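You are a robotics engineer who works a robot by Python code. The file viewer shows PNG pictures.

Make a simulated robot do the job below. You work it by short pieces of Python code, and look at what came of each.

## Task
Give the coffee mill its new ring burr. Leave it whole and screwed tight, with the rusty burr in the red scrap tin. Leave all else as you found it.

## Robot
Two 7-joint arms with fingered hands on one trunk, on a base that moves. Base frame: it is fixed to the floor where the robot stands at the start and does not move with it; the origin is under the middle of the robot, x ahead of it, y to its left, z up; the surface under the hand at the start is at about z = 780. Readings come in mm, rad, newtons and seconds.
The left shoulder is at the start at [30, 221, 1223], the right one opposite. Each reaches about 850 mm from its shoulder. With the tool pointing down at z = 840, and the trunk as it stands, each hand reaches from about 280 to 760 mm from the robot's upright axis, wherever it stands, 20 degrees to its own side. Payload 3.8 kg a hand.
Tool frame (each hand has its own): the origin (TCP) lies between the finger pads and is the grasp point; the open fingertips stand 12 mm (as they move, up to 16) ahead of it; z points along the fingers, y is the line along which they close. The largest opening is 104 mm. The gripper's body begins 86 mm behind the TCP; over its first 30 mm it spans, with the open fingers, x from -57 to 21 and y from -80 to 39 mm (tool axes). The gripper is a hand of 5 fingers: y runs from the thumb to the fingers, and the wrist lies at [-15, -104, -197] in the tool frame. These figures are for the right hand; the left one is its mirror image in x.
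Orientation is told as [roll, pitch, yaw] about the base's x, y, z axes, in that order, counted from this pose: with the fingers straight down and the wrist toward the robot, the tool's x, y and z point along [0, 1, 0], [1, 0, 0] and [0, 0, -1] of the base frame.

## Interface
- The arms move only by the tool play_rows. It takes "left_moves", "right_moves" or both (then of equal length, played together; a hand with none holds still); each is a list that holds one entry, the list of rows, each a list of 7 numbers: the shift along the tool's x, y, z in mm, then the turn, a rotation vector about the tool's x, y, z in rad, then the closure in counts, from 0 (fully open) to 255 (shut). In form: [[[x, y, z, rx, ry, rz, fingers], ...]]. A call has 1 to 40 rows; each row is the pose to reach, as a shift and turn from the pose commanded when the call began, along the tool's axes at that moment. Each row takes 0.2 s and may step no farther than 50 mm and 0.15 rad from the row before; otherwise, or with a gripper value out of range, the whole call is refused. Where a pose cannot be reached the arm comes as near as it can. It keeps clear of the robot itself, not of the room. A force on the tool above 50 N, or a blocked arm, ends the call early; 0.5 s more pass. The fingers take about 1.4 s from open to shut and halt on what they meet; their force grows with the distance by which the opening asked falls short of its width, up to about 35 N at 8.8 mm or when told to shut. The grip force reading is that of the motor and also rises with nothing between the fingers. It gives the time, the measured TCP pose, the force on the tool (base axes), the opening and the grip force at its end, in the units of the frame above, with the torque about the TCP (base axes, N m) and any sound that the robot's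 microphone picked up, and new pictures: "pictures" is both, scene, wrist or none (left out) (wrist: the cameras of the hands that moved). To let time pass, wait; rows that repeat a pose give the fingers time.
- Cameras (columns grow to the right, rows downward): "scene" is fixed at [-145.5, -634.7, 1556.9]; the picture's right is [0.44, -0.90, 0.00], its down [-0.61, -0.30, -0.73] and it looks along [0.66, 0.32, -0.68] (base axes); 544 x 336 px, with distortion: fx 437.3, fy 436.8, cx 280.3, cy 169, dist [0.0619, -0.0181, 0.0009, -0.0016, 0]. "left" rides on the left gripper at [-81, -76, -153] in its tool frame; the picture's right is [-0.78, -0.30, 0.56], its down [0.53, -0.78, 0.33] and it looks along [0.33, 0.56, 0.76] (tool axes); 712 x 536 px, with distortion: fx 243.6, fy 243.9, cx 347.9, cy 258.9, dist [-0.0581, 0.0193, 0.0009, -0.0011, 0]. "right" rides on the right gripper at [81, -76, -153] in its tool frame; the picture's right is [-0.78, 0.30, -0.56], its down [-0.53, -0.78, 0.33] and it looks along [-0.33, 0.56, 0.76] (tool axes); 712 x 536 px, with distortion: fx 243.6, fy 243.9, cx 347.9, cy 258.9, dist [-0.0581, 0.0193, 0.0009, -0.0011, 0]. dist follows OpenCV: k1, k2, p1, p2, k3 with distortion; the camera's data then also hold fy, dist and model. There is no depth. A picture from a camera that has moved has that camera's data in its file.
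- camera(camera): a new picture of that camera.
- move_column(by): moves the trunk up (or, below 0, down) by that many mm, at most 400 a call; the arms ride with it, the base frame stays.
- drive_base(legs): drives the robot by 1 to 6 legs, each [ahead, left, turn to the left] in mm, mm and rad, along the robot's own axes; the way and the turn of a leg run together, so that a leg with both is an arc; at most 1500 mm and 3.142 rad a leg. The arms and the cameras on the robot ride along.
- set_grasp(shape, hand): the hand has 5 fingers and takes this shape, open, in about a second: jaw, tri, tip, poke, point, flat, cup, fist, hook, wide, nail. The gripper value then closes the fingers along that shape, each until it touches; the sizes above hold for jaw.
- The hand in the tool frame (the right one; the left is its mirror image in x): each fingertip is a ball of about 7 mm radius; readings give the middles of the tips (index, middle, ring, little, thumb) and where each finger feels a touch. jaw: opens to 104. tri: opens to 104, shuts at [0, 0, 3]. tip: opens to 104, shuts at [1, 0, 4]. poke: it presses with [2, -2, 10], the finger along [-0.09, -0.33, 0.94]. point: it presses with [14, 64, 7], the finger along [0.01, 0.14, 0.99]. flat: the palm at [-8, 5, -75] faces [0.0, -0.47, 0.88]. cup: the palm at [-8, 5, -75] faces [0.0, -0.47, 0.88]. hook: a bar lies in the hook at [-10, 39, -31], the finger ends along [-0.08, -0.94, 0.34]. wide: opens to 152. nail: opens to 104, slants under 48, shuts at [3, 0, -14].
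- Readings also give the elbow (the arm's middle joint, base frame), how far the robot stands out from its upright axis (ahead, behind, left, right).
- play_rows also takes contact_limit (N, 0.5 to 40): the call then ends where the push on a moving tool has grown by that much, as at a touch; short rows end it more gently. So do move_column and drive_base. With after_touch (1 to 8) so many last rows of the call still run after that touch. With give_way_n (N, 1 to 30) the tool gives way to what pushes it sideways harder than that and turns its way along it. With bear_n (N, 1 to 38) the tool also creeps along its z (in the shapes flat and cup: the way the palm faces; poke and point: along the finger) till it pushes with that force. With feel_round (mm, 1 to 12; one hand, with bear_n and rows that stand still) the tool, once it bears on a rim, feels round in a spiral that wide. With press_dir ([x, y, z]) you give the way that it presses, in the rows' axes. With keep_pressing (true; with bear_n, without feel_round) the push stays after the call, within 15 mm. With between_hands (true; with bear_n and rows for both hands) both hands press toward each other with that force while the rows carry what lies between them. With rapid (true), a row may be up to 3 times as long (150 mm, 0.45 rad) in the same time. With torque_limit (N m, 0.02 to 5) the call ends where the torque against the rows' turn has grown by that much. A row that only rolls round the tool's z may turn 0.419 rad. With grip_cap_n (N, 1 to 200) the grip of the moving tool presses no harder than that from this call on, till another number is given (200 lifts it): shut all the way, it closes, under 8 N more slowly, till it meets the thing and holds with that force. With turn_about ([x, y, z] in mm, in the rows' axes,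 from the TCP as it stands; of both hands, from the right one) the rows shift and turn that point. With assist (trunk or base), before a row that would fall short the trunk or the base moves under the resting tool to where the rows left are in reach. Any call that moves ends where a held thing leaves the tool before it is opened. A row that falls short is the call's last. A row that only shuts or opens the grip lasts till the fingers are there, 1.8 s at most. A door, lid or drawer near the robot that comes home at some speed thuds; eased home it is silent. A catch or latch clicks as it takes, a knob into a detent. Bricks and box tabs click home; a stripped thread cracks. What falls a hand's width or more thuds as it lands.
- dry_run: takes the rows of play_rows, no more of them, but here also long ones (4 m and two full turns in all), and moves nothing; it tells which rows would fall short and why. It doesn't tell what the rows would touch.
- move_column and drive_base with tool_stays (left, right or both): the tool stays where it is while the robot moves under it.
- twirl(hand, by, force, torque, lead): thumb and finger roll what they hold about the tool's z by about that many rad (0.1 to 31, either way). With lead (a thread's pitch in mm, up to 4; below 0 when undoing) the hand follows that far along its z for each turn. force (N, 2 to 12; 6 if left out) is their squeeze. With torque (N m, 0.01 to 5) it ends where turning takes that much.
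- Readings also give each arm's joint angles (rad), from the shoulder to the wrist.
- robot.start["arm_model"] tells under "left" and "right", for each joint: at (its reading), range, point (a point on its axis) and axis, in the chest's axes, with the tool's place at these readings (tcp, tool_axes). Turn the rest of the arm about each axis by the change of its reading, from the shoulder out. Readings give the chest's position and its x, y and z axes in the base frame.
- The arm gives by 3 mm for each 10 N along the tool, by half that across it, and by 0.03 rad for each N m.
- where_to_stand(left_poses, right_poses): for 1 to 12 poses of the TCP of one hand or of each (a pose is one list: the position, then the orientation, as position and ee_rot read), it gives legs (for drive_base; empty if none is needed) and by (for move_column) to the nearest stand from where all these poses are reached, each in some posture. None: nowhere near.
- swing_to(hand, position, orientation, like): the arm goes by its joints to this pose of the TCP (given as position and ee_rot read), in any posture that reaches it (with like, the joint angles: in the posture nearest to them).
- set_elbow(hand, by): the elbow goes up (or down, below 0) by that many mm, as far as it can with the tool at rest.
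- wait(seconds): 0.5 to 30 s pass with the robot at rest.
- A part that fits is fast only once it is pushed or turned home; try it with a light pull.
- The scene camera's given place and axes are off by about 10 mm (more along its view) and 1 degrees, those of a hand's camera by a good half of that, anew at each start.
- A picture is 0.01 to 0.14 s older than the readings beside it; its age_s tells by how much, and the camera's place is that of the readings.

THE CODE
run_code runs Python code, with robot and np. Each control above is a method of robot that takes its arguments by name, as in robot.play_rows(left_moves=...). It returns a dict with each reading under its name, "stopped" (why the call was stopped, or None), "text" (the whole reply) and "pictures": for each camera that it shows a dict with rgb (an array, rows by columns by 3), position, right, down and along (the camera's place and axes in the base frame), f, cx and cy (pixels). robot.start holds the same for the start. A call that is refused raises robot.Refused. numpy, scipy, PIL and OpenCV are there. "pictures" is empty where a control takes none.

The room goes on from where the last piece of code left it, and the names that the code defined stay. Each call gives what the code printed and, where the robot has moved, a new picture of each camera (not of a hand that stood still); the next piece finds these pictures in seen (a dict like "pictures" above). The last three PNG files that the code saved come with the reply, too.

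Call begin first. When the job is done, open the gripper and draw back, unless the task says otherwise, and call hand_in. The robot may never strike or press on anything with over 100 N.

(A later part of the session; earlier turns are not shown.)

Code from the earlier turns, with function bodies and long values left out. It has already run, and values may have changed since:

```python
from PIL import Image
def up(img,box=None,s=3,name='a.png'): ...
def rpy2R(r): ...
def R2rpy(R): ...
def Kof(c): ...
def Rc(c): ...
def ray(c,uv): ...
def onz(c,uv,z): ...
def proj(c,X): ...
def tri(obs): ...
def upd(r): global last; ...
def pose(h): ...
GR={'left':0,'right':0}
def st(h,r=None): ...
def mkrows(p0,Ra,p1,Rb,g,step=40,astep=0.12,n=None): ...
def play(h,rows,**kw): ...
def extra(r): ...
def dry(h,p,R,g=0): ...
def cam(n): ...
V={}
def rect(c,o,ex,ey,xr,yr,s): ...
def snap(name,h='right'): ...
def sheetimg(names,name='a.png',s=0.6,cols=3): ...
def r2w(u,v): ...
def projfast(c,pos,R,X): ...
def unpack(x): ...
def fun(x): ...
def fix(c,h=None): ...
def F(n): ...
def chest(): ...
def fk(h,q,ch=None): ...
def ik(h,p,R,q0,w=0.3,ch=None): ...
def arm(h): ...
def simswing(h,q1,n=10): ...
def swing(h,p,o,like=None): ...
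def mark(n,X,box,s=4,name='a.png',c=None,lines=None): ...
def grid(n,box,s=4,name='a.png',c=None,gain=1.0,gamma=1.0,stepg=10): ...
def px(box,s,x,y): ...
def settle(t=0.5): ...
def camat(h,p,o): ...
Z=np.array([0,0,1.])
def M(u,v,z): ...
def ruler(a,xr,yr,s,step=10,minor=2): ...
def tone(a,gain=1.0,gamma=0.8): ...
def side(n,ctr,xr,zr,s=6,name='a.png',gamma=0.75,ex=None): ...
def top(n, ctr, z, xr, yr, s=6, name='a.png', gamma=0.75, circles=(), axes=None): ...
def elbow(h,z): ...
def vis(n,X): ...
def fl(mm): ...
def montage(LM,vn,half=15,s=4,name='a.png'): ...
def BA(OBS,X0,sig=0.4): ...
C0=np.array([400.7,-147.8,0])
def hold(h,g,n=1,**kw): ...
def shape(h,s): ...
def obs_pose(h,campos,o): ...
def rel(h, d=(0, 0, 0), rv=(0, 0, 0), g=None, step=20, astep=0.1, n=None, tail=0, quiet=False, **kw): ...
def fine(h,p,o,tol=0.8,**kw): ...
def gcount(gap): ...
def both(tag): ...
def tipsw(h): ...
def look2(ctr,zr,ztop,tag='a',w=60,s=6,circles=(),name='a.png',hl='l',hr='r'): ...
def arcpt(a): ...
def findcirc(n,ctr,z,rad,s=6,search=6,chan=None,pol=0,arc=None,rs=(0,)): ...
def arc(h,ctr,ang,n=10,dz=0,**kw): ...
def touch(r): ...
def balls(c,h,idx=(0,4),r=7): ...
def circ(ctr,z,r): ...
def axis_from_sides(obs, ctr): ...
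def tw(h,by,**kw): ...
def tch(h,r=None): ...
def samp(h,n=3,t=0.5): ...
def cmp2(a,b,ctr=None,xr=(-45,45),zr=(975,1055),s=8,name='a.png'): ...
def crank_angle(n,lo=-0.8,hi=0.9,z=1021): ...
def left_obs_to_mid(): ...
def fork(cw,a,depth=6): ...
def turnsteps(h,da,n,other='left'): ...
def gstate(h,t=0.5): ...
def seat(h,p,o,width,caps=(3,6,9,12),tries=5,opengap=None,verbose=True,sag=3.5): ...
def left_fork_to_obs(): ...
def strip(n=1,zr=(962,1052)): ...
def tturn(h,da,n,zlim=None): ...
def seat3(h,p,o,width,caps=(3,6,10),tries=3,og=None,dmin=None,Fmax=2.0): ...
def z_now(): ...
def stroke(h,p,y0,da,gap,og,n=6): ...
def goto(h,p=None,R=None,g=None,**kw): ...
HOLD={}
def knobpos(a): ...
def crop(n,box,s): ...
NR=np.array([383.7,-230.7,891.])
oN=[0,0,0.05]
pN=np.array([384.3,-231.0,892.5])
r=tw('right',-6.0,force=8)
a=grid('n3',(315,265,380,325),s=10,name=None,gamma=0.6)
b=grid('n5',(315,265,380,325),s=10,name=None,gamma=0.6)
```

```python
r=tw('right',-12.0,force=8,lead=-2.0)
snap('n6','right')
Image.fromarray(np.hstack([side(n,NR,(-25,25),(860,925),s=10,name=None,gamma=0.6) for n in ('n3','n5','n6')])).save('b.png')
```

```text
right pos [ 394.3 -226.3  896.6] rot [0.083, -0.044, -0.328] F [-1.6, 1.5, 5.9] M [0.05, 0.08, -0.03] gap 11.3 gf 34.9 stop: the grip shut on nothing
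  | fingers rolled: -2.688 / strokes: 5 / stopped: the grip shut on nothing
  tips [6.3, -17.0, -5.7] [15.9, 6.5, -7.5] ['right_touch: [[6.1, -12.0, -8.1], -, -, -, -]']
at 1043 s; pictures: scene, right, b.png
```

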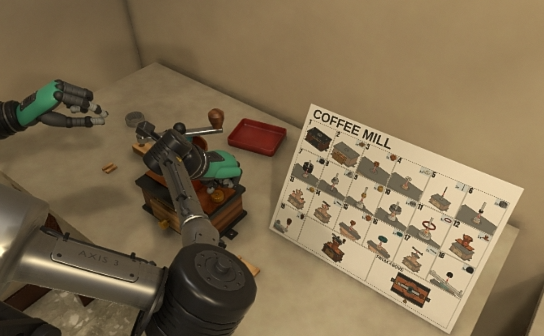

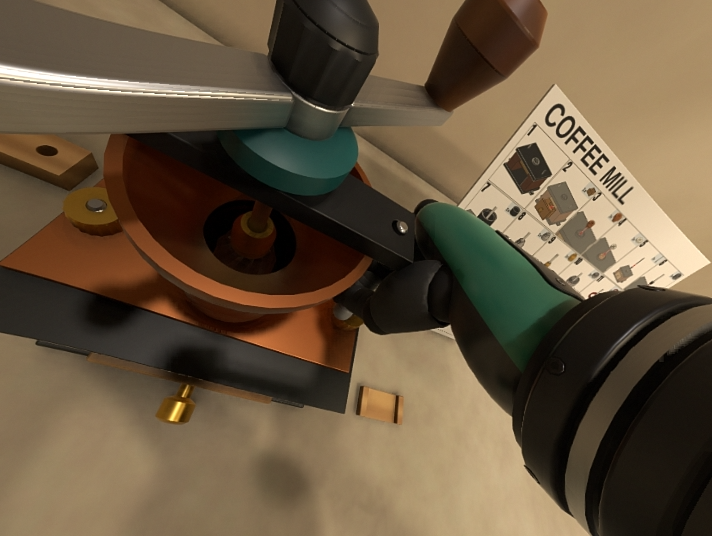

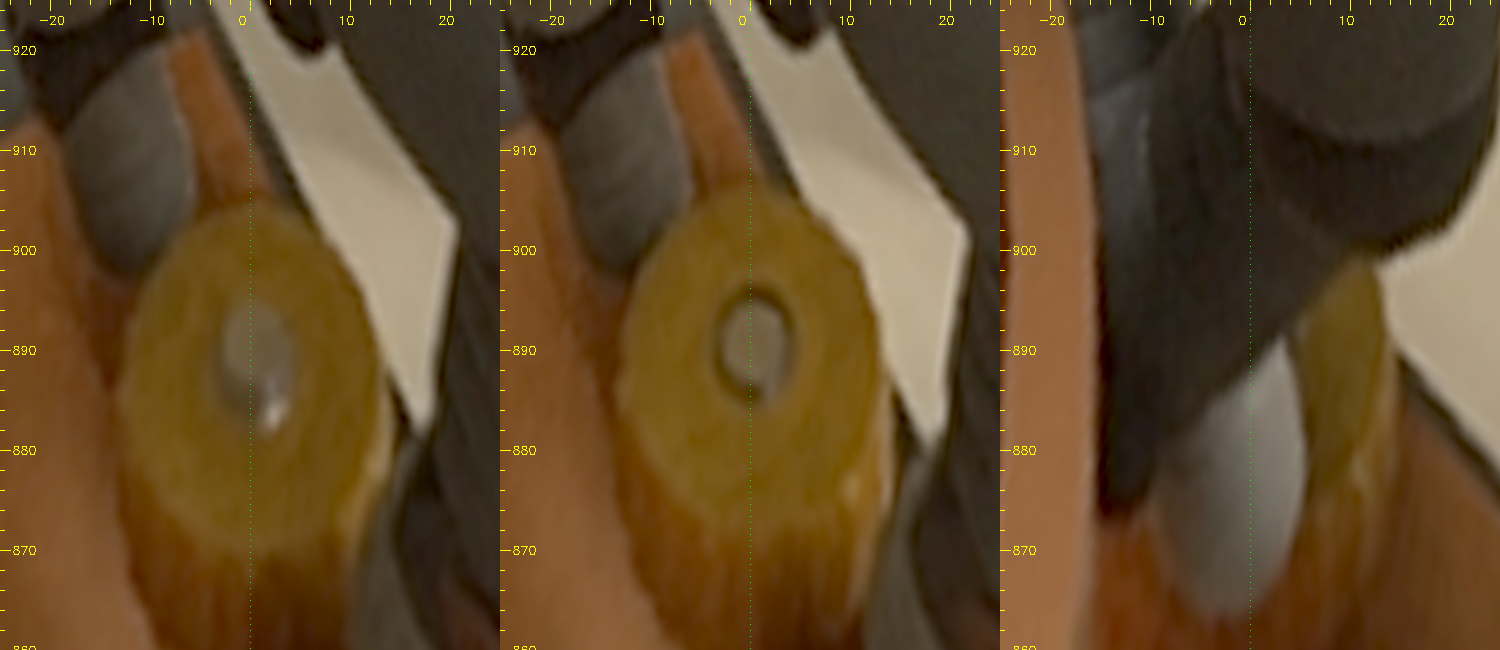

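```python
GR['right']=255
rel('right',[-2,-4,10],step=4,contact_limit=6)
hold('right',gcount(40),grip_cap_n=200)
goto('right',[384.3,-234,910],oN,step=5,astep=0.06,contact_limit=5); settle(); st('right'); print(tipsw('right').round(1))
both('n7')
Image.fromarray(np.hstack([side(n,NR,(-25,25),(860,925),s=10,name=None,gamma=0.6) for n in ('n3','n5','n7r')])).save('b.png')
up(V['n7l']['rgb'],(300,200,620,480),4,'a.png')
```

```text
right pos [ 392.6 -230.2  903.9] rot [0.08, -0.045, -0.326] F [1.0, -0.5, 0.4] M [-0.01, 0.02, 0.0] gap 4.3 gf 0.1 stop: None
  | right joints allow a turn about the tool's z of: [1.92, -0.873]
right pos [ 384.8 -234.7  909.3] rot [-0.001, 0.002, 0.05] F [0.3, 0.7, 0.6] M [0.0, 0.02, -0.02] gap 41.0 gf 0.1 stop: None
  | right joints allow a turn about the tool's z of: [2.269, -3.491]
right pos [ 385.  -234.7  909.5] rot [-0.002, 0.001, 0.05] F [0.5, 0.4, 0.7] M [-0.01, -0.02, 0.02] gap 41.0 gf 0.0 stop: None
[[ 412.6 -233.7  905. ]
 [ 381.3 -242.4  957.8]
 [ 379.5 -260.3  965.1]
 [ 377.7 -271.5  971.7]
 [ 357.  -236.5  906.8]]
at 1047 s; pictures: scene, right, b.png, a.png
```

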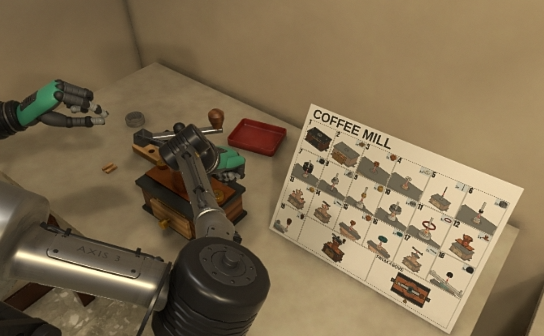

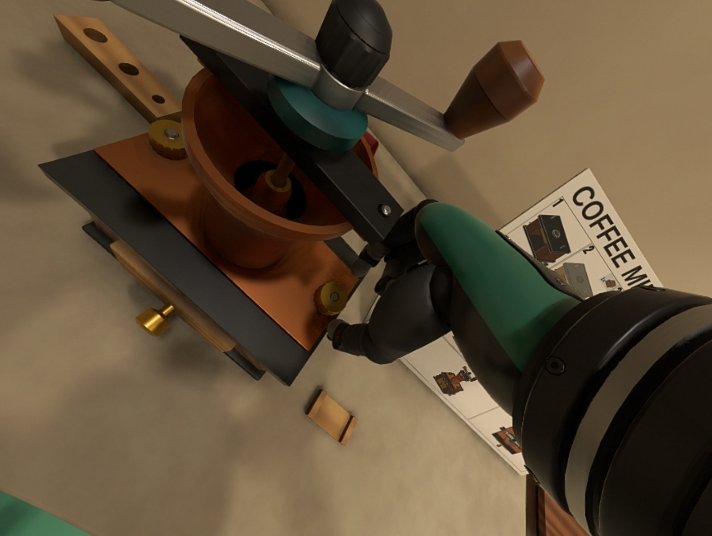

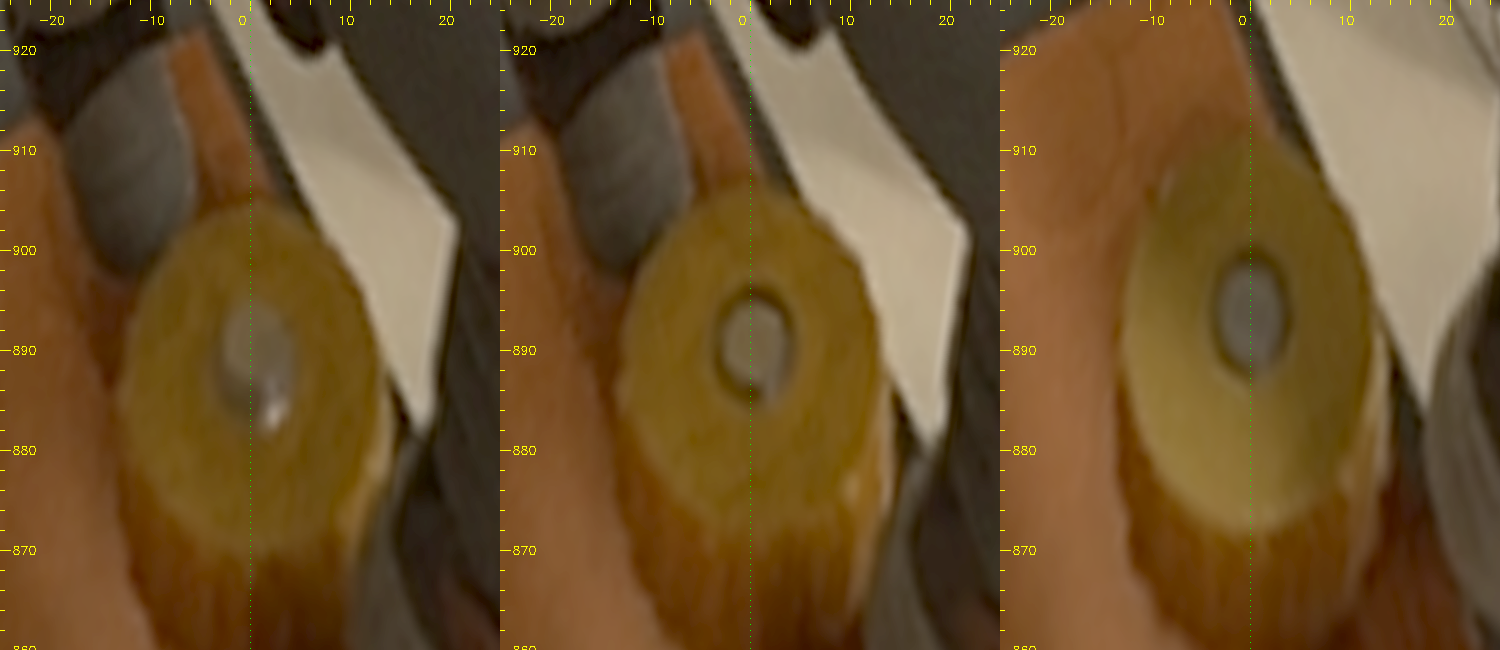

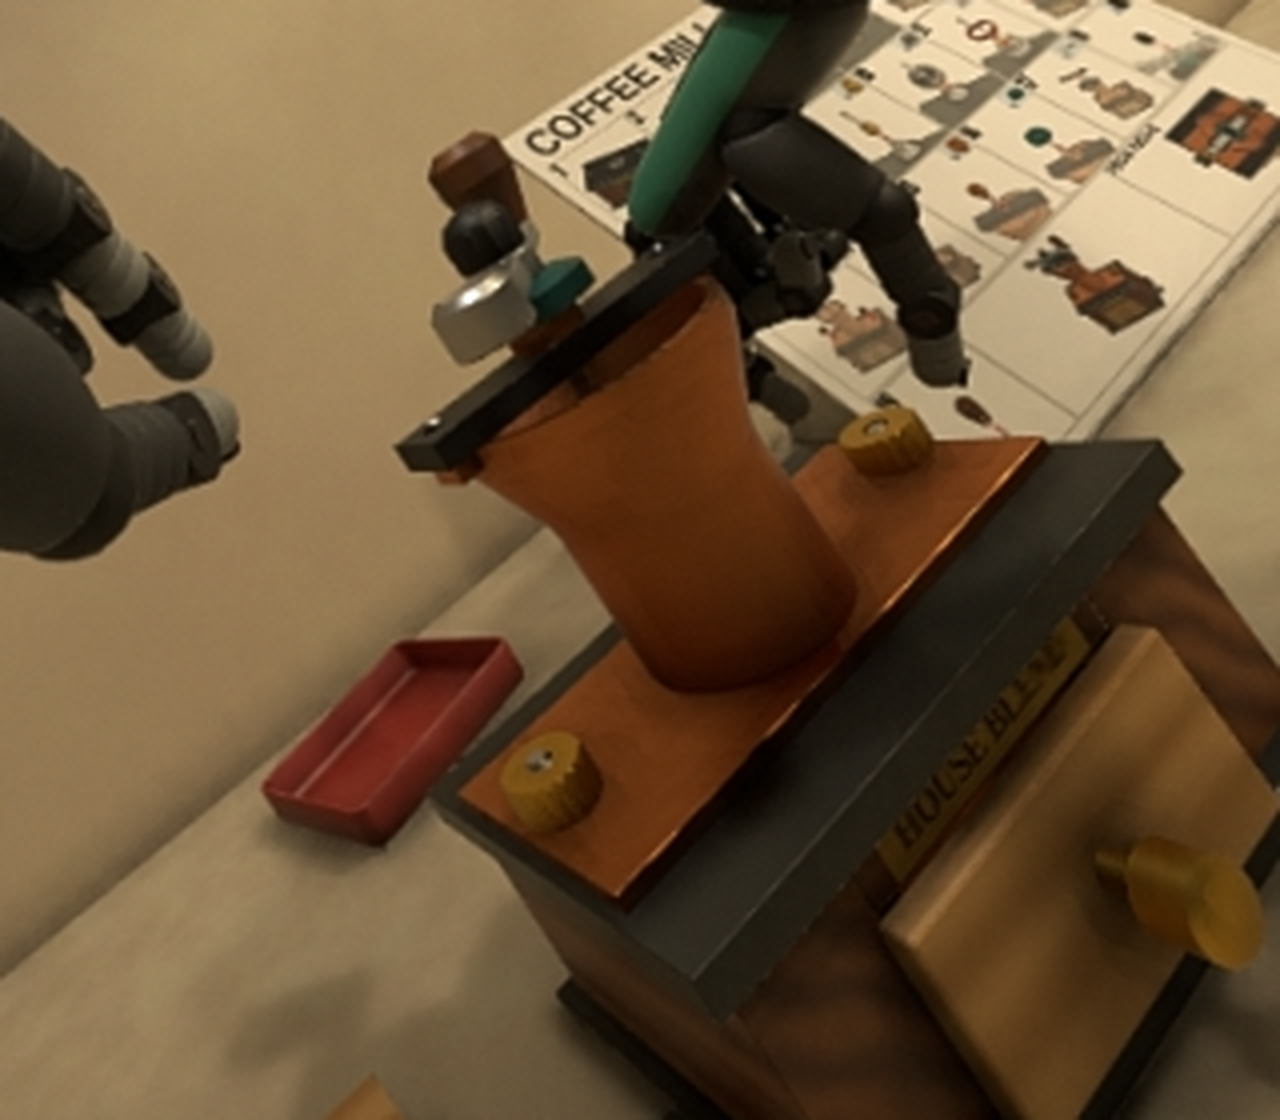

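```python
def pulltest(h,dz=1.5,cap=5,og=31):
    hold(h,gcount(og-3),grip_cap_n=200); hold(h,255,grip_cap_n=cap); s0=gstate(h)
    rel(h,[0,0,dz],quiet=True); s1=gstate(h)
    print('  pull: gap',s0['gap'],s1['gap'],'dF',(s1['F']-s0['F']).round(1),'dz %.1f'%(s1['p'][2]-s0['p'][2]),'T',s0['T'],s1['T'])
    return s0,s1
def nutview(names,ctr,name='b.png',zr=(865,925)):
    Image.fromarray(np.hstack([side(n,ctr,(-22,22),zr,s=8,name=None,gamma=0.6) for n in names])).save(name)
pN=np.array([384.0,-231.0,893.0])
goto('right',pN+Z*8,oN,step=5,contact_limit=3,quiet=True); hold('right',gcount(34)); fine('right',pN,oN,step=4)
hold('right',gcount(29)); snap('n8','right')
r=tw('right',-7.0,force=7); snap('n9','right')
rel('right',[0,0,1.5],quiet=True)
r=tw('right',-7.0,force=7); snap('n10','right')
nutview(['n3','n8','n9','n10'],NR)
```

```text
right pos [ 384.6 -230.4  891.9] rot [-0.001, 0.001, 0.05] F [0.2, 0.6, 0.6] M [0.02, -0.01, 0.0] gap 34.6 gf 0.0 stop: None
right pos [ 384.6 -230.7  892.1] rot [0.003, -0.008, 0.049] F [-0.4, 0.0, 0.2] M [0.05, -0.01, 0.01] gap 32.3 gf 0.0 stop: None
  | fingers rolled: -6.981 / strokes: 10
  tips [3.5, 23.7, 4.5] [-2.2, -24.3, 2.5] []
right pos [ 384.6 -230.4  895.1] rot [0.003, -0.008, 0.049] F [0.6, 0.2, -0.7] M [0.01, -0.04, 0.0] gap 34.2 gf 0.1 stop: None
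  | fingers rolled: -6.964 / strokes: 10
  tips [1.8, 21.5, 4.1] [-1.9, -24.5, 2.4] []
at 1098 s; pictures: scene, right, b.png
```

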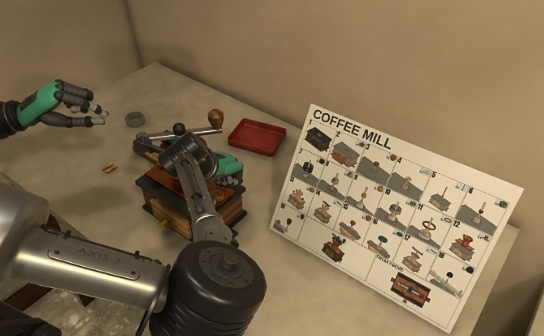

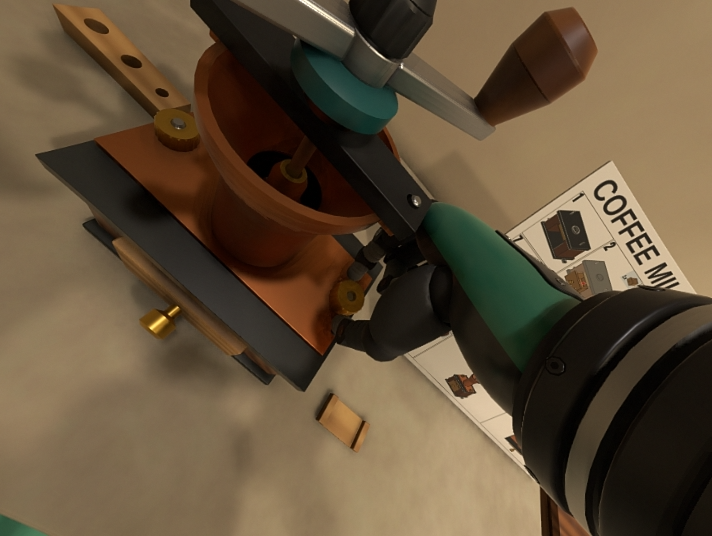

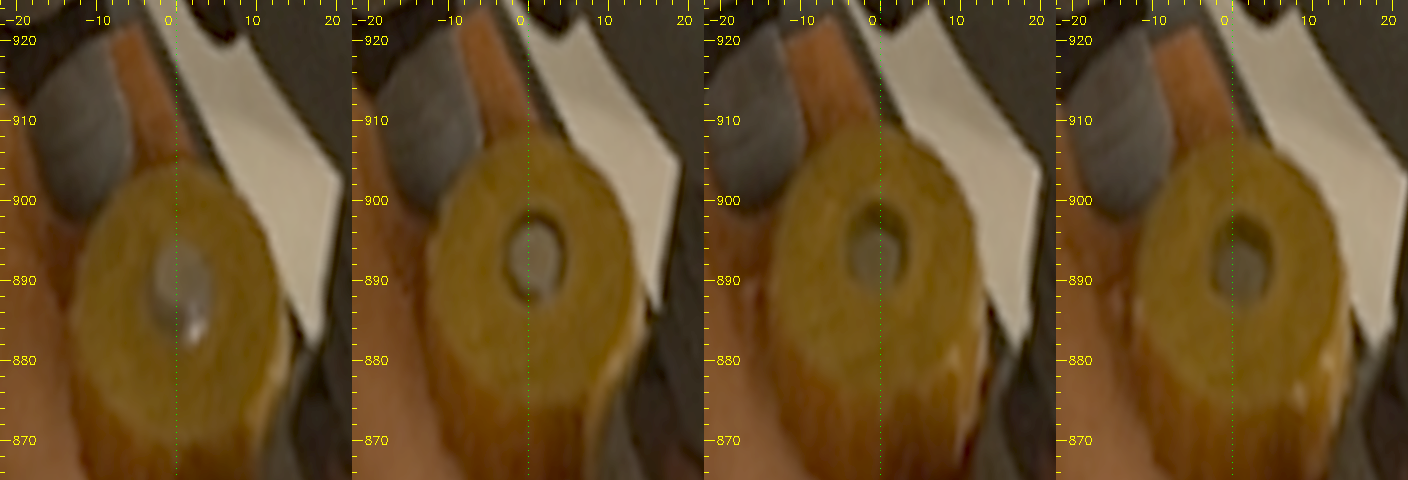

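```python
s0,s1=pulltest('right',dz=2.5,cap=5)
snap('n11','right'); nutview(['n3','n9','n10','n11'],NR)
```

```text
pull: gap 25.9 25.8 dF [ 0.4 -0.1 -2. ] dz 2.8 T [[0.6, 12.8, 3.9], [1.1, -13.4, 2.3]] [[0.7, 12.9, 4.5], [1.0, -13.2, 1.7]]
at 1102 s; pictures: scene, right, b.png
```

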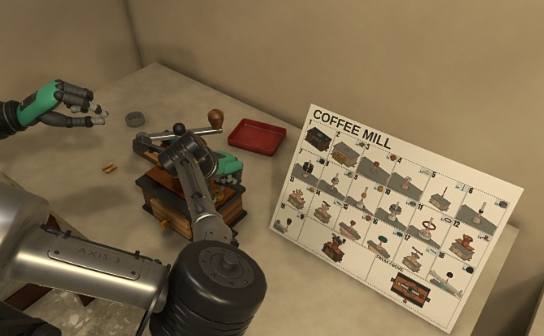

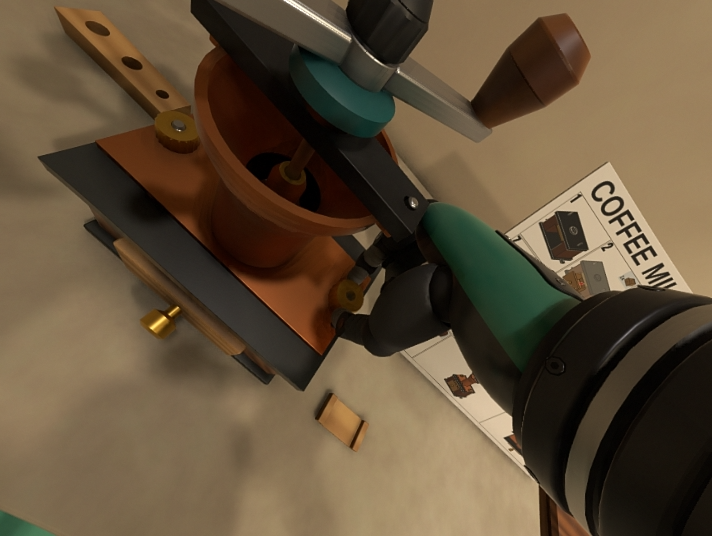

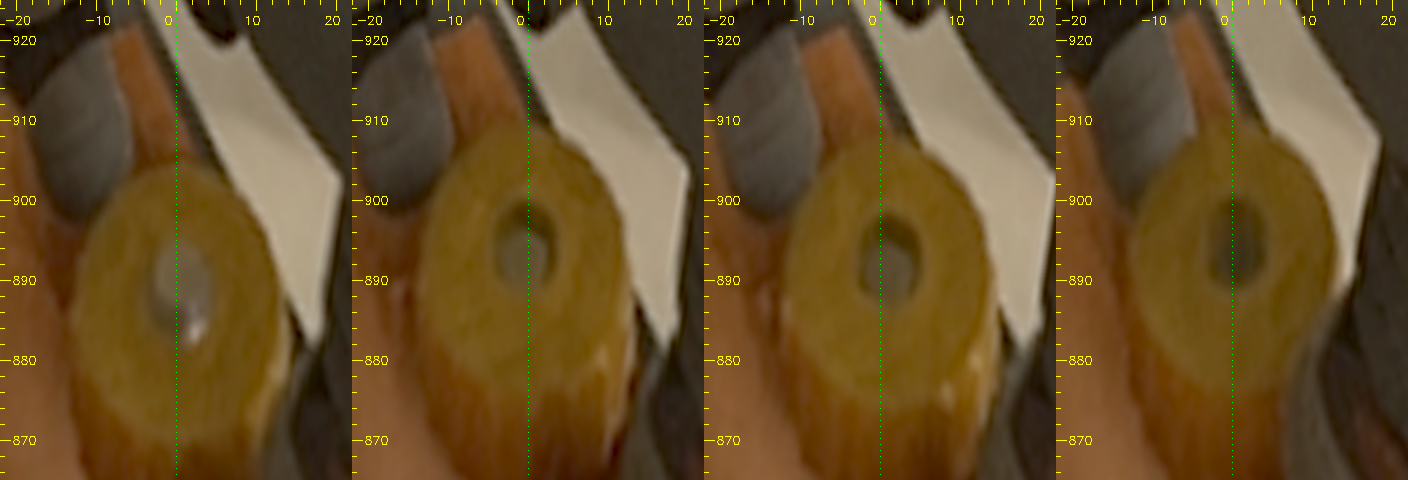

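```python
HOLD['right']=True
print(gstate('right'))
for i in range(4):
    rel('right',[0,0,3.5],quiet=True); s=gstate('right'); print(s)
    if np.linalg.norm(s['F'])>3: break
snap('n12','right'); nutview(['n3','n10','n11','n12'],NR,zr=(865,935))
```

```text
{'gap': 25.8, 'gf': 5.6, 'F': array([-0.42,  0.21, -0.36]), 'nt': 2, 'p': array([ 384.4, -229.7,  896.9]), 'T': [[1.1, 13.0, 4.1], [0.7, -13.2, 2.2]], 'd': 38.2}
{'gap': 25.7, 'gf': 5.3, 'F': array([ 0.23, -0.43, -0.35]), 'nt': 2, 'p': array([ 384.9, -230. ,  900.4]), 'T': [[1.3, 12.7, 4.0], [1.2, -13.4, 1.9]], 'd': 38.2}
{'gap': 25.7, 'gf': 4.6, 'F': array([-0.21, -0.22, -0.27]), 'nt': 2, 'p': array([ 385.3, -229.9,  904.1]), 'T': [[0.9, 13.5, 4.5], [0.7, -12.6, 2.0]], 'd': 38.2}
{'gap': 25.7, 'gf': 4.2, 'F': array([ 0.23,  0.2 , -0.38]), 'nt': 2, 'p': array([ 385.3, -230.8,  906.3]), 'T': [[1.1, 12.4, 4.1], [1.1, -12.3, 1.4]], 'd': 38.2}
{'gap': 25.7, 'gf': 4.9, 'F': array([ 0.26,  0.17, -0.87]), 'nt': 2, 'p': array([ 384.1, -228.9,  910.8]), 'T': [[1.3, 13.2, 3.6], [0.9, -12.5, 1.4]], 'd': 38.2}
at 1106 s; pictures: scene, right, b.png
```

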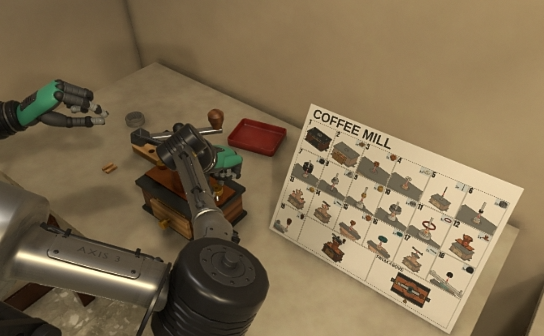

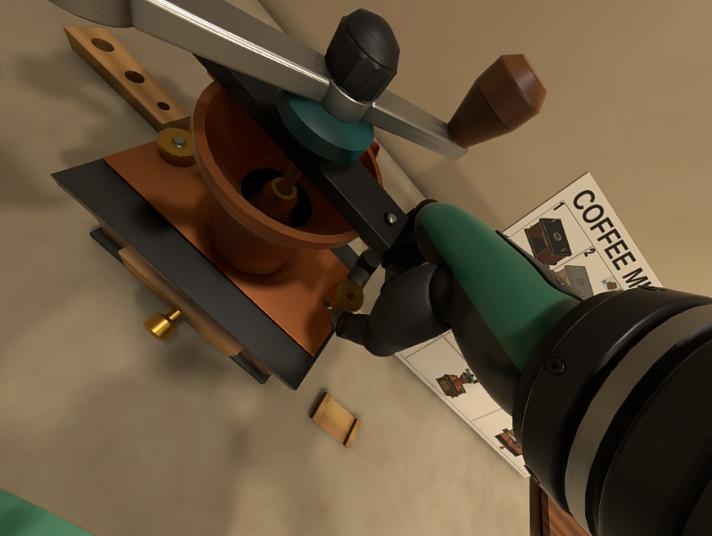

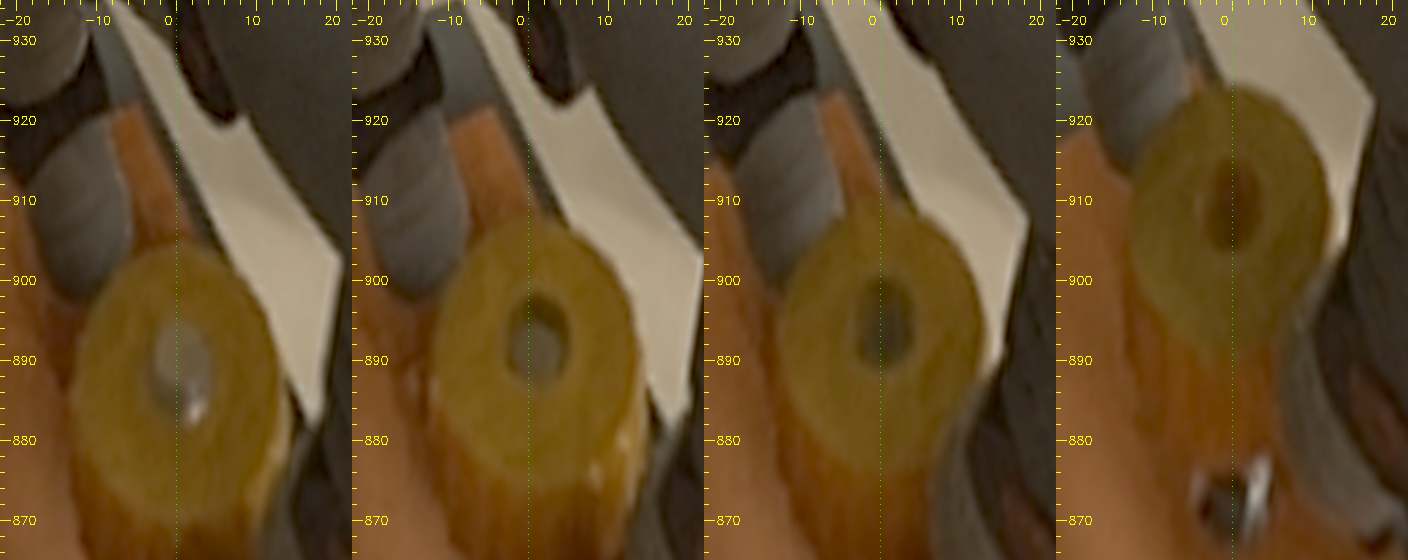

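```python
goto('right',[372,-255,915],oN,step=8,quiet=True)
goto('right',[285,-275,915],oN,step=15,quiet=True); print(gstate('right'))
goto('right',[285,-275,812],oN,step=15); arm('right'); print(gstate('right'))
r=rel('right',[0,0,-26],step=2,contact_limit=1.5); print(gstate('right'))
snap('n13','right')
```

```text
{'gap': 25.7, 'gf': 5.0, 'F': array([-0.39, -0.55, -0.54]), 'nt': 2, 'p': array([ 286.5, -275.9,  916.4]), 'T': [[0.3, 12.6, 3.3], [1.1, -13.1, 1.4]], 'd': 38.2}
right pos [ 285.1 -275.2  810.8] rot [-0.001, 0.002, 0.049] F [0.3, 1.0, -1.1] M [-0.02, 0.0, 0.05] gap 25.7 gf 4.9 stop: None
  | right joints allow a turn about the tool's z of: [2.269, -0.349]
right q [0.337, 1.255, -1.129, 2.014, 0.147, -0.719, 1.292] elbow [-13.9, -493.6, 1187.3]
{'gap': 25.7, 'gf': 5.3, 'F': array([-0.55,  0.24, -0.81]), 'nt': 2, 'p': array([ 285.2, -275.4,  811.1]), 'T': [[0.5, 13.9, 4.1], [1.2, -13.0, 2.4]], 'd': 38.2}
right pos [ 284.8 -275.2  792.2] rot [-0.001, 0.002, 0.049] F [0.3, 0.9, -0.3] M [0.01, -0.03, -0.02] gap 24.8 gf 5.5 stop: stopped in row 13 (right hand): the force on the tool changed by as much as was asked; the commanded pose now lies on the row's line, as far along as the tool got
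  | right joints allow a turn about the tool's z of: [2.443, -0.524] / stopped in row 13 (right hand): the force on the tool changed by as much as was asked; the commanded pose now lies on the row's line, as far along as the tool got
{'gap': 24.8, 'gf': 4.8, 'F': array([ 0.11, -0.1 ,  0.29]), 'nt': 2, 'p': array([ 284.8, -275.2,  792.2]), 'T': [[-0.4, 13.4, 4.3], [1.1, -13.1, 2.5]], 'd': 37.1}
at 1115 s; pictures: scene, right
```

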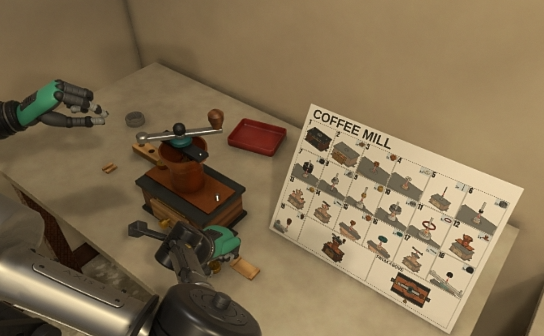

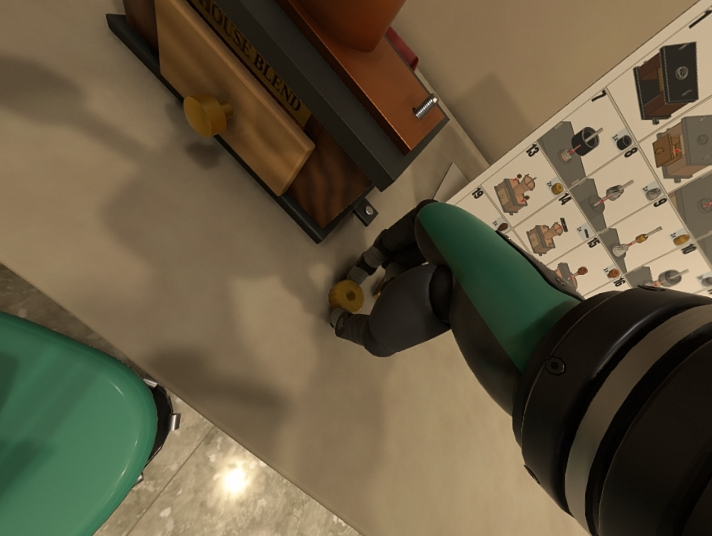

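```python
HOLD['right']=False
hold('right',gcount(36),grip_cap_n=200)
rel('right',[0,0,40],step=10,quiet=True); snap('n14','right')
NUT1,rr,v=findcirc('n14',[284.8,-274.5,792],792,13,search=5,rs=(-0.5,0,0.5)); print(NUT1,rr,v)
goto('right',[290,-290,960],oN,step=30,quiet=True); snap('n15','right')
goto('right',[330,-280,1110],[0,0,0.3],step=30,quiet=True)
shape('right','tri'); hold('right',gcount(46))
goto('right',[448,-205,1100],[0,0,0.6],step=30); snap('k2','right')
kn,rr,v=findcirc('k2',[448,-205,1046],1046,16,search=8,rs=(-1,0,1)); print(kn,rr,v)
a=top('k2',[448,-205],1046,(-40,40),(-40,40),s=6,name=None,circles=(16,)); b=top('n15',NR,880,(-20,20),(-20,20),s=12,name=None,circles=(3,4))
Image.fromarray(np.hstack([a,b])).save('a.png')
```

```text
[ 283.55 -274.5   792.  ] 13 0.6815174054337829
right pos [ 447.3 -206.3 1100.3] rot [0.005, 0.004, 0.603] F [0.5, -0.5, 0.2] M [0.0, -0.02, -0.01] gap 45.3 gf 0.1 stop: None
  | right joints allow a turn about the tool's z of: [3.142, -2.094]
[ 448.   -204.25 1046.  ] 16 0.9156612639939357
at 1125 s; pictures: scene, right, a.png
```

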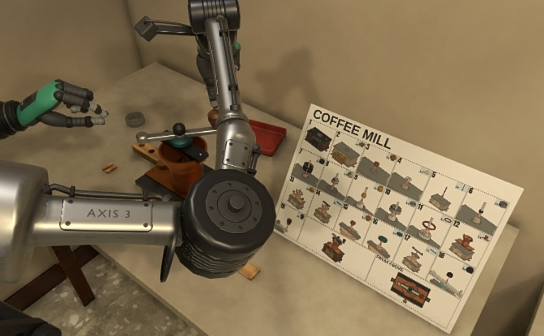

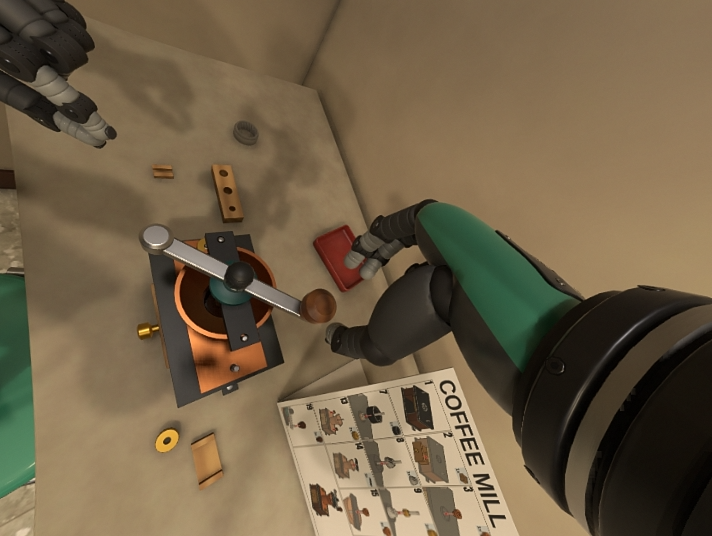

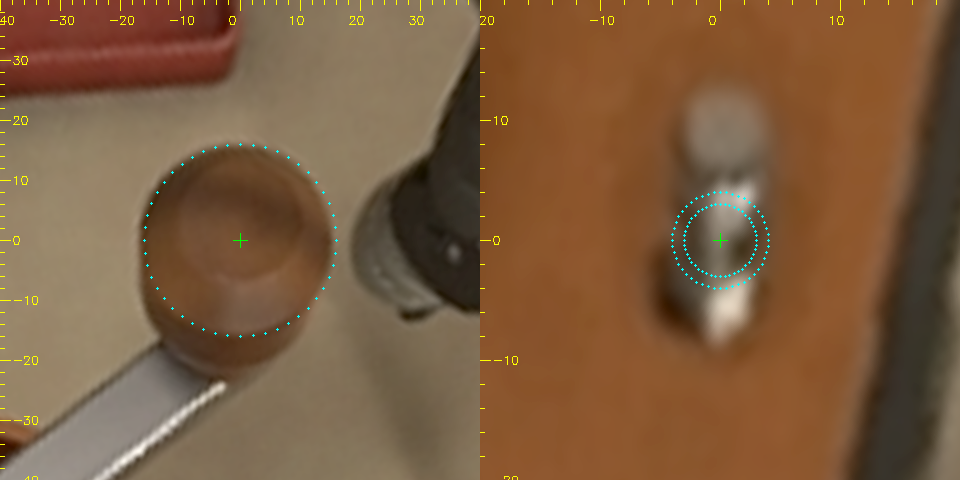

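```python
kn=np.array([448.2,-204.6,1049.5])
goto('right',kn+Z*45,[0,0,1.25],step=20,quiet=True)
goto('right',kn,[0,0,1.25],step=10,contact_limit=4,quiet=True)
ok=seat3('right',kn,[0,0,1.25],32,caps=(3,6),og=44)
if ok:
    r=arc('right',C0,-1.8,n=16,contact_limit=8); arm('right')
    hold('right',gcount(46),grip_cap_n=200)
    rel('right',[0,0,50],step=15)
    goto('right',[330,-260,1110],[0,0,0],step=25)
both('k3')
```

```text
try 0 cap 3 gap 23.9 gf 2.7 d 43.1 F [ 0.09  0.59 -0.33] nt 3 [ 448.2 -204.5 1050. ] ok
  try 0 cap 6 gap 22.9 gf 5.6 d 41.3 F [-0.22  0.3  -0.03] nt 3 [ 448.2 -204.5 1050.1] ok
right pos [ 335.8 -182.6 1051.2] rot [0.01, 0.004, -0.551] F [-0.6, 0.4, -0.1] M [-0.01, 0.01, 0.01] gap 22.9 gf 5.8 stop: None
  | right joints allow a turn about the tool's z of: [1.222, -4.538]
right q [0.78, 0.84, -0.885, 2.283, 0.497, -1.932, 1.504] elbow [96.1, -422.0, 1152.6]
right pos [ 335.4 -182.7 1100.5] rot [0.009, 0.004, -0.551] F [0.6, -0.6, -1.4] M [-0.03, -0.02, 0.0] gap 46.7 gf 0.1 stop: None
  | right joints allow a turn about the tool's z of: [1.571, -4.538]
right pos [ 328.2 -259.  1110.8] rot [-0.002, 0.007, 0.007] F [-0.6, -1.1, 0.0] M [0.02, -0.01, -0.03] gap 46.7 gf 0.1 stop: None
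  | right joints allow a turn about the tool's z of: [2.094, -3.84]
at 1145 s; pictures: scene, right
```

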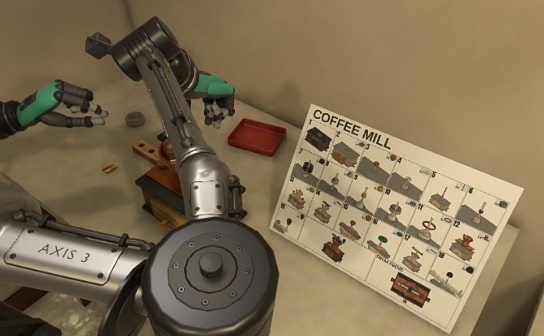

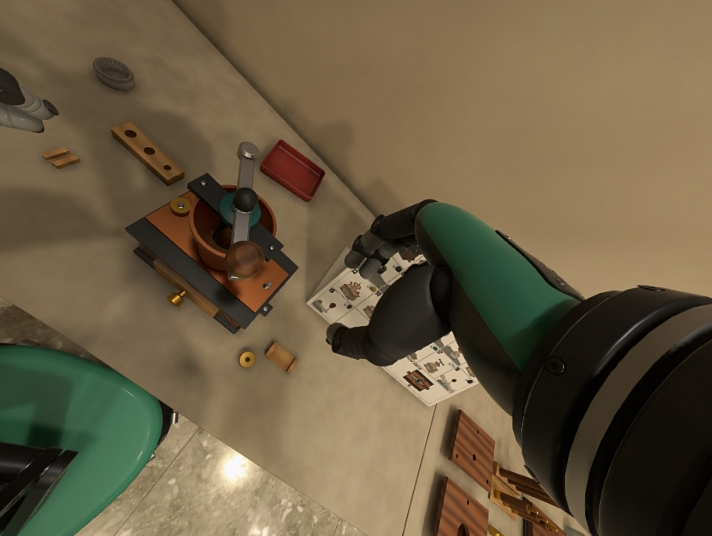

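```python
goto('right',[320,-330,1110],[0,0,0.1],step=25,quiet=True)
oNL=[0,0,-0.45]
hold('left',gcount(42),grip_cap_n=200)
goto('left',[400,15,1010],oNL,step=20); arm('left')
snap('q0','left')
NL=np.array([418.0,-64.4,891])
goto('left',[402,-32,918],oNL,step=15,contact_limit=4); arm('left')
snap('q1','left')
for n in ('q0','q1','k3r'):
    print(n,findcirc(n,NL,889,13,search=6,rs=(-0.5,0,0.5)))
Image.fromarray(np.hstack([top(n,NL,889,(-25,25),(-25,25),s=8,name=None,circles=(13,4)) for n in ('q0','q1','k3r')])).save('a.png')
```

```text
left pos [ 402.3   15.8 1009.1] rot [0.0, 0.006, -0.445] F [0.0, 0.4, -0.8] M [0.01, 0.03, 0.0] gap 40.1 gf 0.1 stop: None
  | left joints allow a turn about the tool's z of: [3.316, -1.222]
left q [0.51, 0.197, -0.583, 1.883, 0.318, -1.532, 0.258] elbow [94.1, 262.2, 1048.8]
left pos [401.4 -31.5 918.3] rot [0.0, -0.004, -0.454] F [-0.2, -0.7, -0.5] M [0.01, 0.02, 0.0] gap 40.1 gf 0.1 stop: None
  | left joints allow a turn about the tool's z of: [2.094, -1.222]
left q [0.511, 0.209, -0.805, 1.679, 0.257, -1.26, 0.403] elbow [89.9, 259.3, 1048.5]
q0 (array([419. , -63.9, 889. ]), 12.5, np.float64(0.835393116428796))
q1 (array([419.  , -65.65, 889.  ]), 13, np.float64(0.9171899709452178))
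k3r (array([418. , -62.4, 889. ]), 12.5, np.float64(0.7013737431487013))
at 1154 s; pictures: scene, right, left, a.png
```

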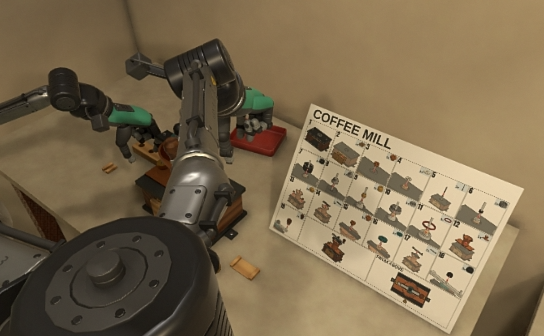

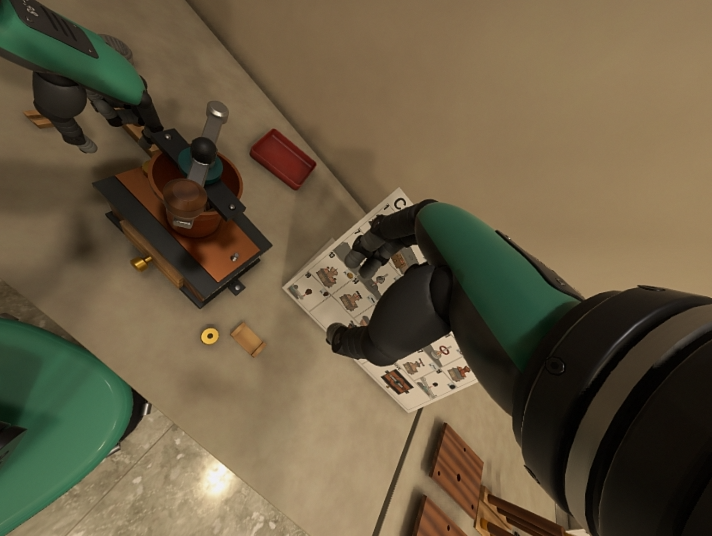

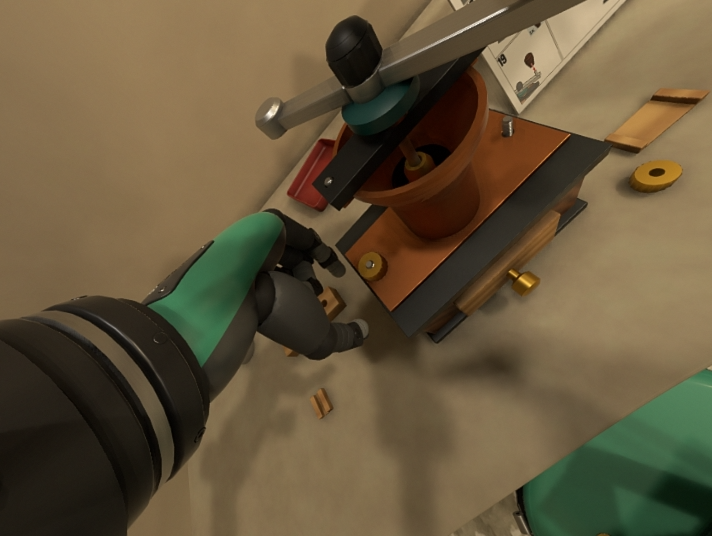

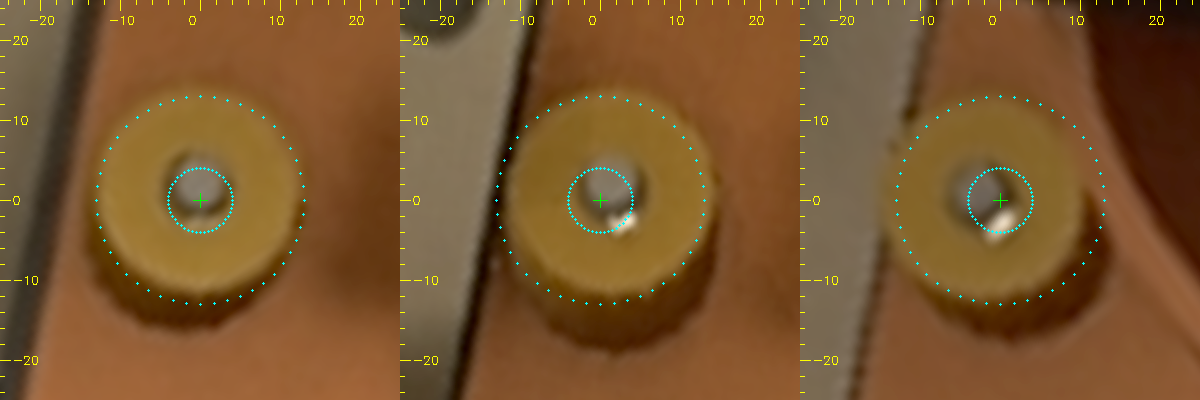

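```python
NL=np.array([418.3,-64.4,891])
pNL=NL+np.array([0.3,0.6,0]); 
goto('left',[pNL[0],pNL[1],907],oNL,step=6,contact_limit=3,quiet=True); hold('left',gcount(36)); fine('left',[pNL[0],pNL[1],903],oNL)
snap('q2','left'); print(findcirc('q2',NL,889,13,search=6,rs=(-0.5,0,0.5)))
r=rel('left',[0,0,-16],step=2,contact_limit=2); print(gstate('left'))
zt=pose('left')[0][2]
fine('left',[pNL[0],pNL[1],zt+1.3],oNL)
hold('left',gcount(29))
for c in (4,7):
    hold('left',255,grip_cap_n=c); print(gstate('left')); print(tipsw('left')[[0,4]].round(1))
hold('left',gcount(29),grip_cap_n=200); snap('q3','left')
```

```text
left pos [418.1 -63.7 903. ] rot [-0.002, 0.002, -0.453] F [0.6, 0.3, 0.5] M [-0.07, 0.06, 0.03] gap 35.6 gf 0.1 stop: None
(array([421.05, -65.65, 889.  ]), 13, np.float64(0.7062101896356071))
left pos [418.1 -64.8 889.6] rot [0.001, 0.002, -0.453] F [-0.6, 1.1, 0.7] M [-0.1, -0.01, 0.0] gap 35.2 gf 0.0 stop: stopped in row 8 (left hand): the force on the tool changed by as much as was asked; the commanded pose now lies on the row's line, as far along as the tool got
  | left joints allow a turn about the tool's z of: [1.571, -1.047] / stopped in row 8 (left hand): the force on the tool changed by as much as was asked; the commanded pose now lies on the row's line, as far along as the tool got
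{'gap': 35.3, 'gf': 0.1, 'F': array([ 0.03, -0.15,  0.91]), 'nt': 1, 'p': array([418.6, -64. , 890.4]), 'T': [[-3.0, 27.1, 12.0]], 'd': 51.5}
left pos [418.8 -63.3 891.4] rot [0.0, 0.004, -0.451] F [0.3, 0.6, 0.5] M [-0.01, -0.01, 0.0] gap 35.4 gf 0.0 stop: None
{'gap': 21.5, 'gf': 3.9, 'F': array([-0.52,  0.54,  0.01]), 'nt': 2, 'p': array([418.7, -62.9, 893. ]), 'T': [[-0.6, 11.9, 3.9], [0.3, -14.0, 3.4]], 'd': 36.4}
[[432.9 -70.8 889. ]
 [400.4 -54.4 890.5]]
{'gap': 21.8, 'gf': 7.3, 'F': array([-0.39,  0.23, -0.19]), 'nt': 2, 'p': array([418.7, -63. , 892.8]), 'T': [[0.0, 12.4, 4.4], [0.2, -14.2, 3.3]], 'd': 36.7}
[[433.7 -69.8 888.9]
 [400.4 -54.5 890.3]]
at 1167 s; pictures: scene, left
```

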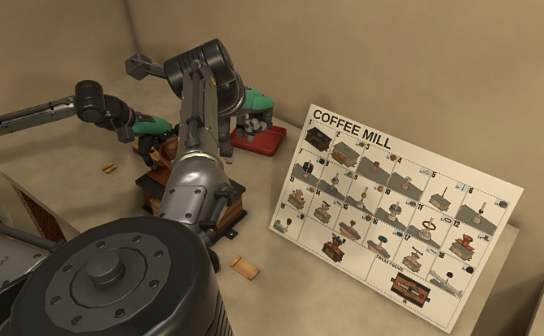

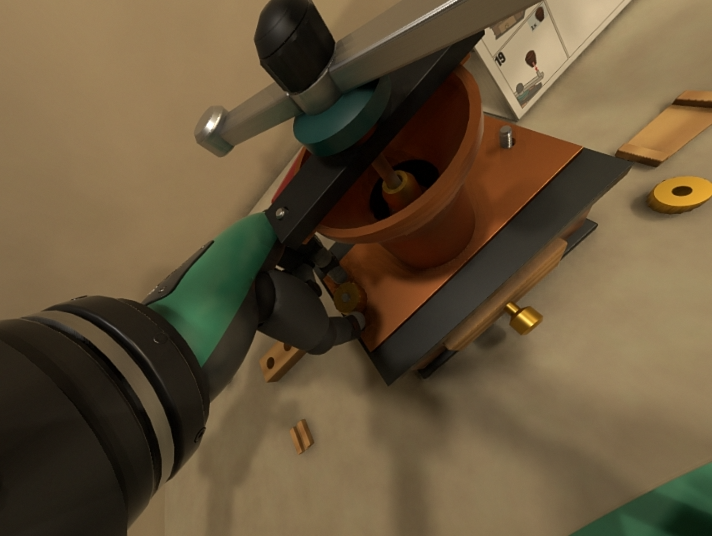

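```python
r=tw('left',-7.0,force=8); snap('q4','left')
r=tw('left',-7.0,force=7); snap('q5','left')
nutview(['q3','q4','q5'],NL)
```

```text
left pos [418.8 -63.1 892.9] rot [0.0, 0.004, -0.451] F [1.7, 1.5, 0.3] M [-0.03, 0.03, 0.01] gap 24.6 gf 0.1 stop: None
  | fingers rolled: -7.069 / strokes: 10
  tips [-9.4, 19.0, 4.1] [8.3, -21.1, 4.3] []
left pos [418.8 -63.1 892.9] rot [0.0, 0.004, -0.451] F [0.0, 0.5, 0.0] M [-0.03, 0.01, -0.01] gap 28.7 gf 0.1 stop: None
  | fingers rolled: -7.034 / strokes: 11
  tips [-5.2, 21.6, 4.3] [5.5, -23.0, 2.9] []
at 1215 s; pictures: scene, b.png
```

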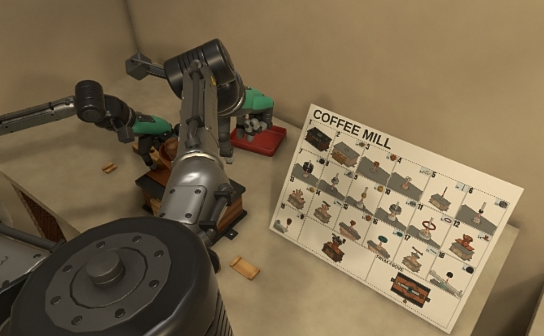

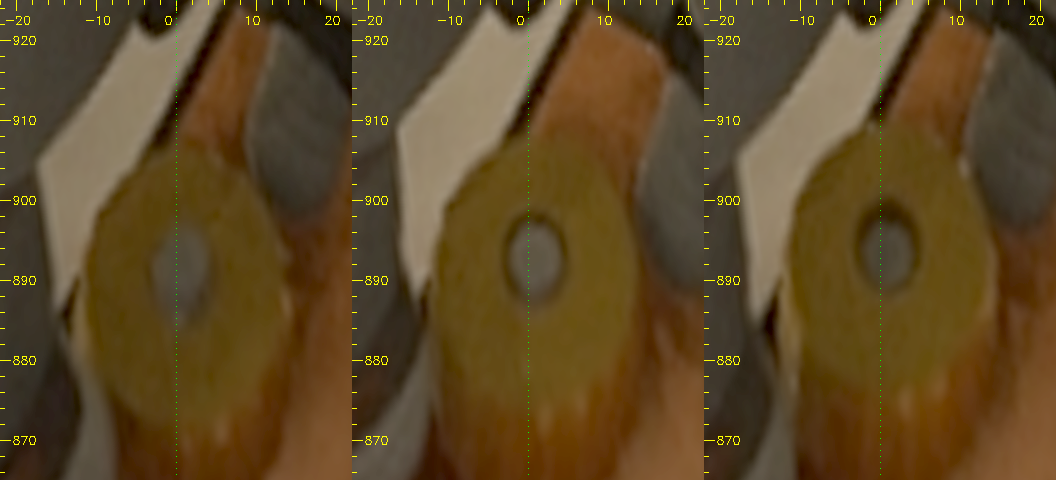

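```python
r=tw('left',-3.5,force=6); snap('q6','left')
hold('left',gcount(34),grip_cap_n=200)
s0,s1=pulltest('left',dz=2.5,cap=5)
snap('q7','left'); nutview(['q3','q5','q6','q7'],NL); print(s1)
```

```text
left pos [418.8 -63.1 892.9] rot [0.0, 0.004, -0.451] F [0.0, 0.5, -0.5] M [-0.05, 0.03, 0.02] gap 21.9 gf 0.0 stop: None
  | fingers rolled: -3.578 / strokes: 6
  tips [-8.8, 20.0, 4.8] [9.3, -20.9, 4.0] []
  pull: gap 18.6 18.6 dF [-0.1 -0.3 -0.4] dz 1.4 T [[0.4, 11.9, 3.5], [1.6, -14.7, 3.2]] [[0.4, 12.0, 4.2], [1.0, -14.0, 3.3]]
{'gap': 18.6, 'gf': 5.6, 'F': array([-0.31, -0.04, -0.46]), 'nt': 2, 'p': array([420.3, -63.3, 894.2]), 'T': [[0.4, 12.0, 4.2], [1.0, -14.0, 3.3]], 'd': 37.2}
at 1234 s; pictures: scene, left, b.png
```

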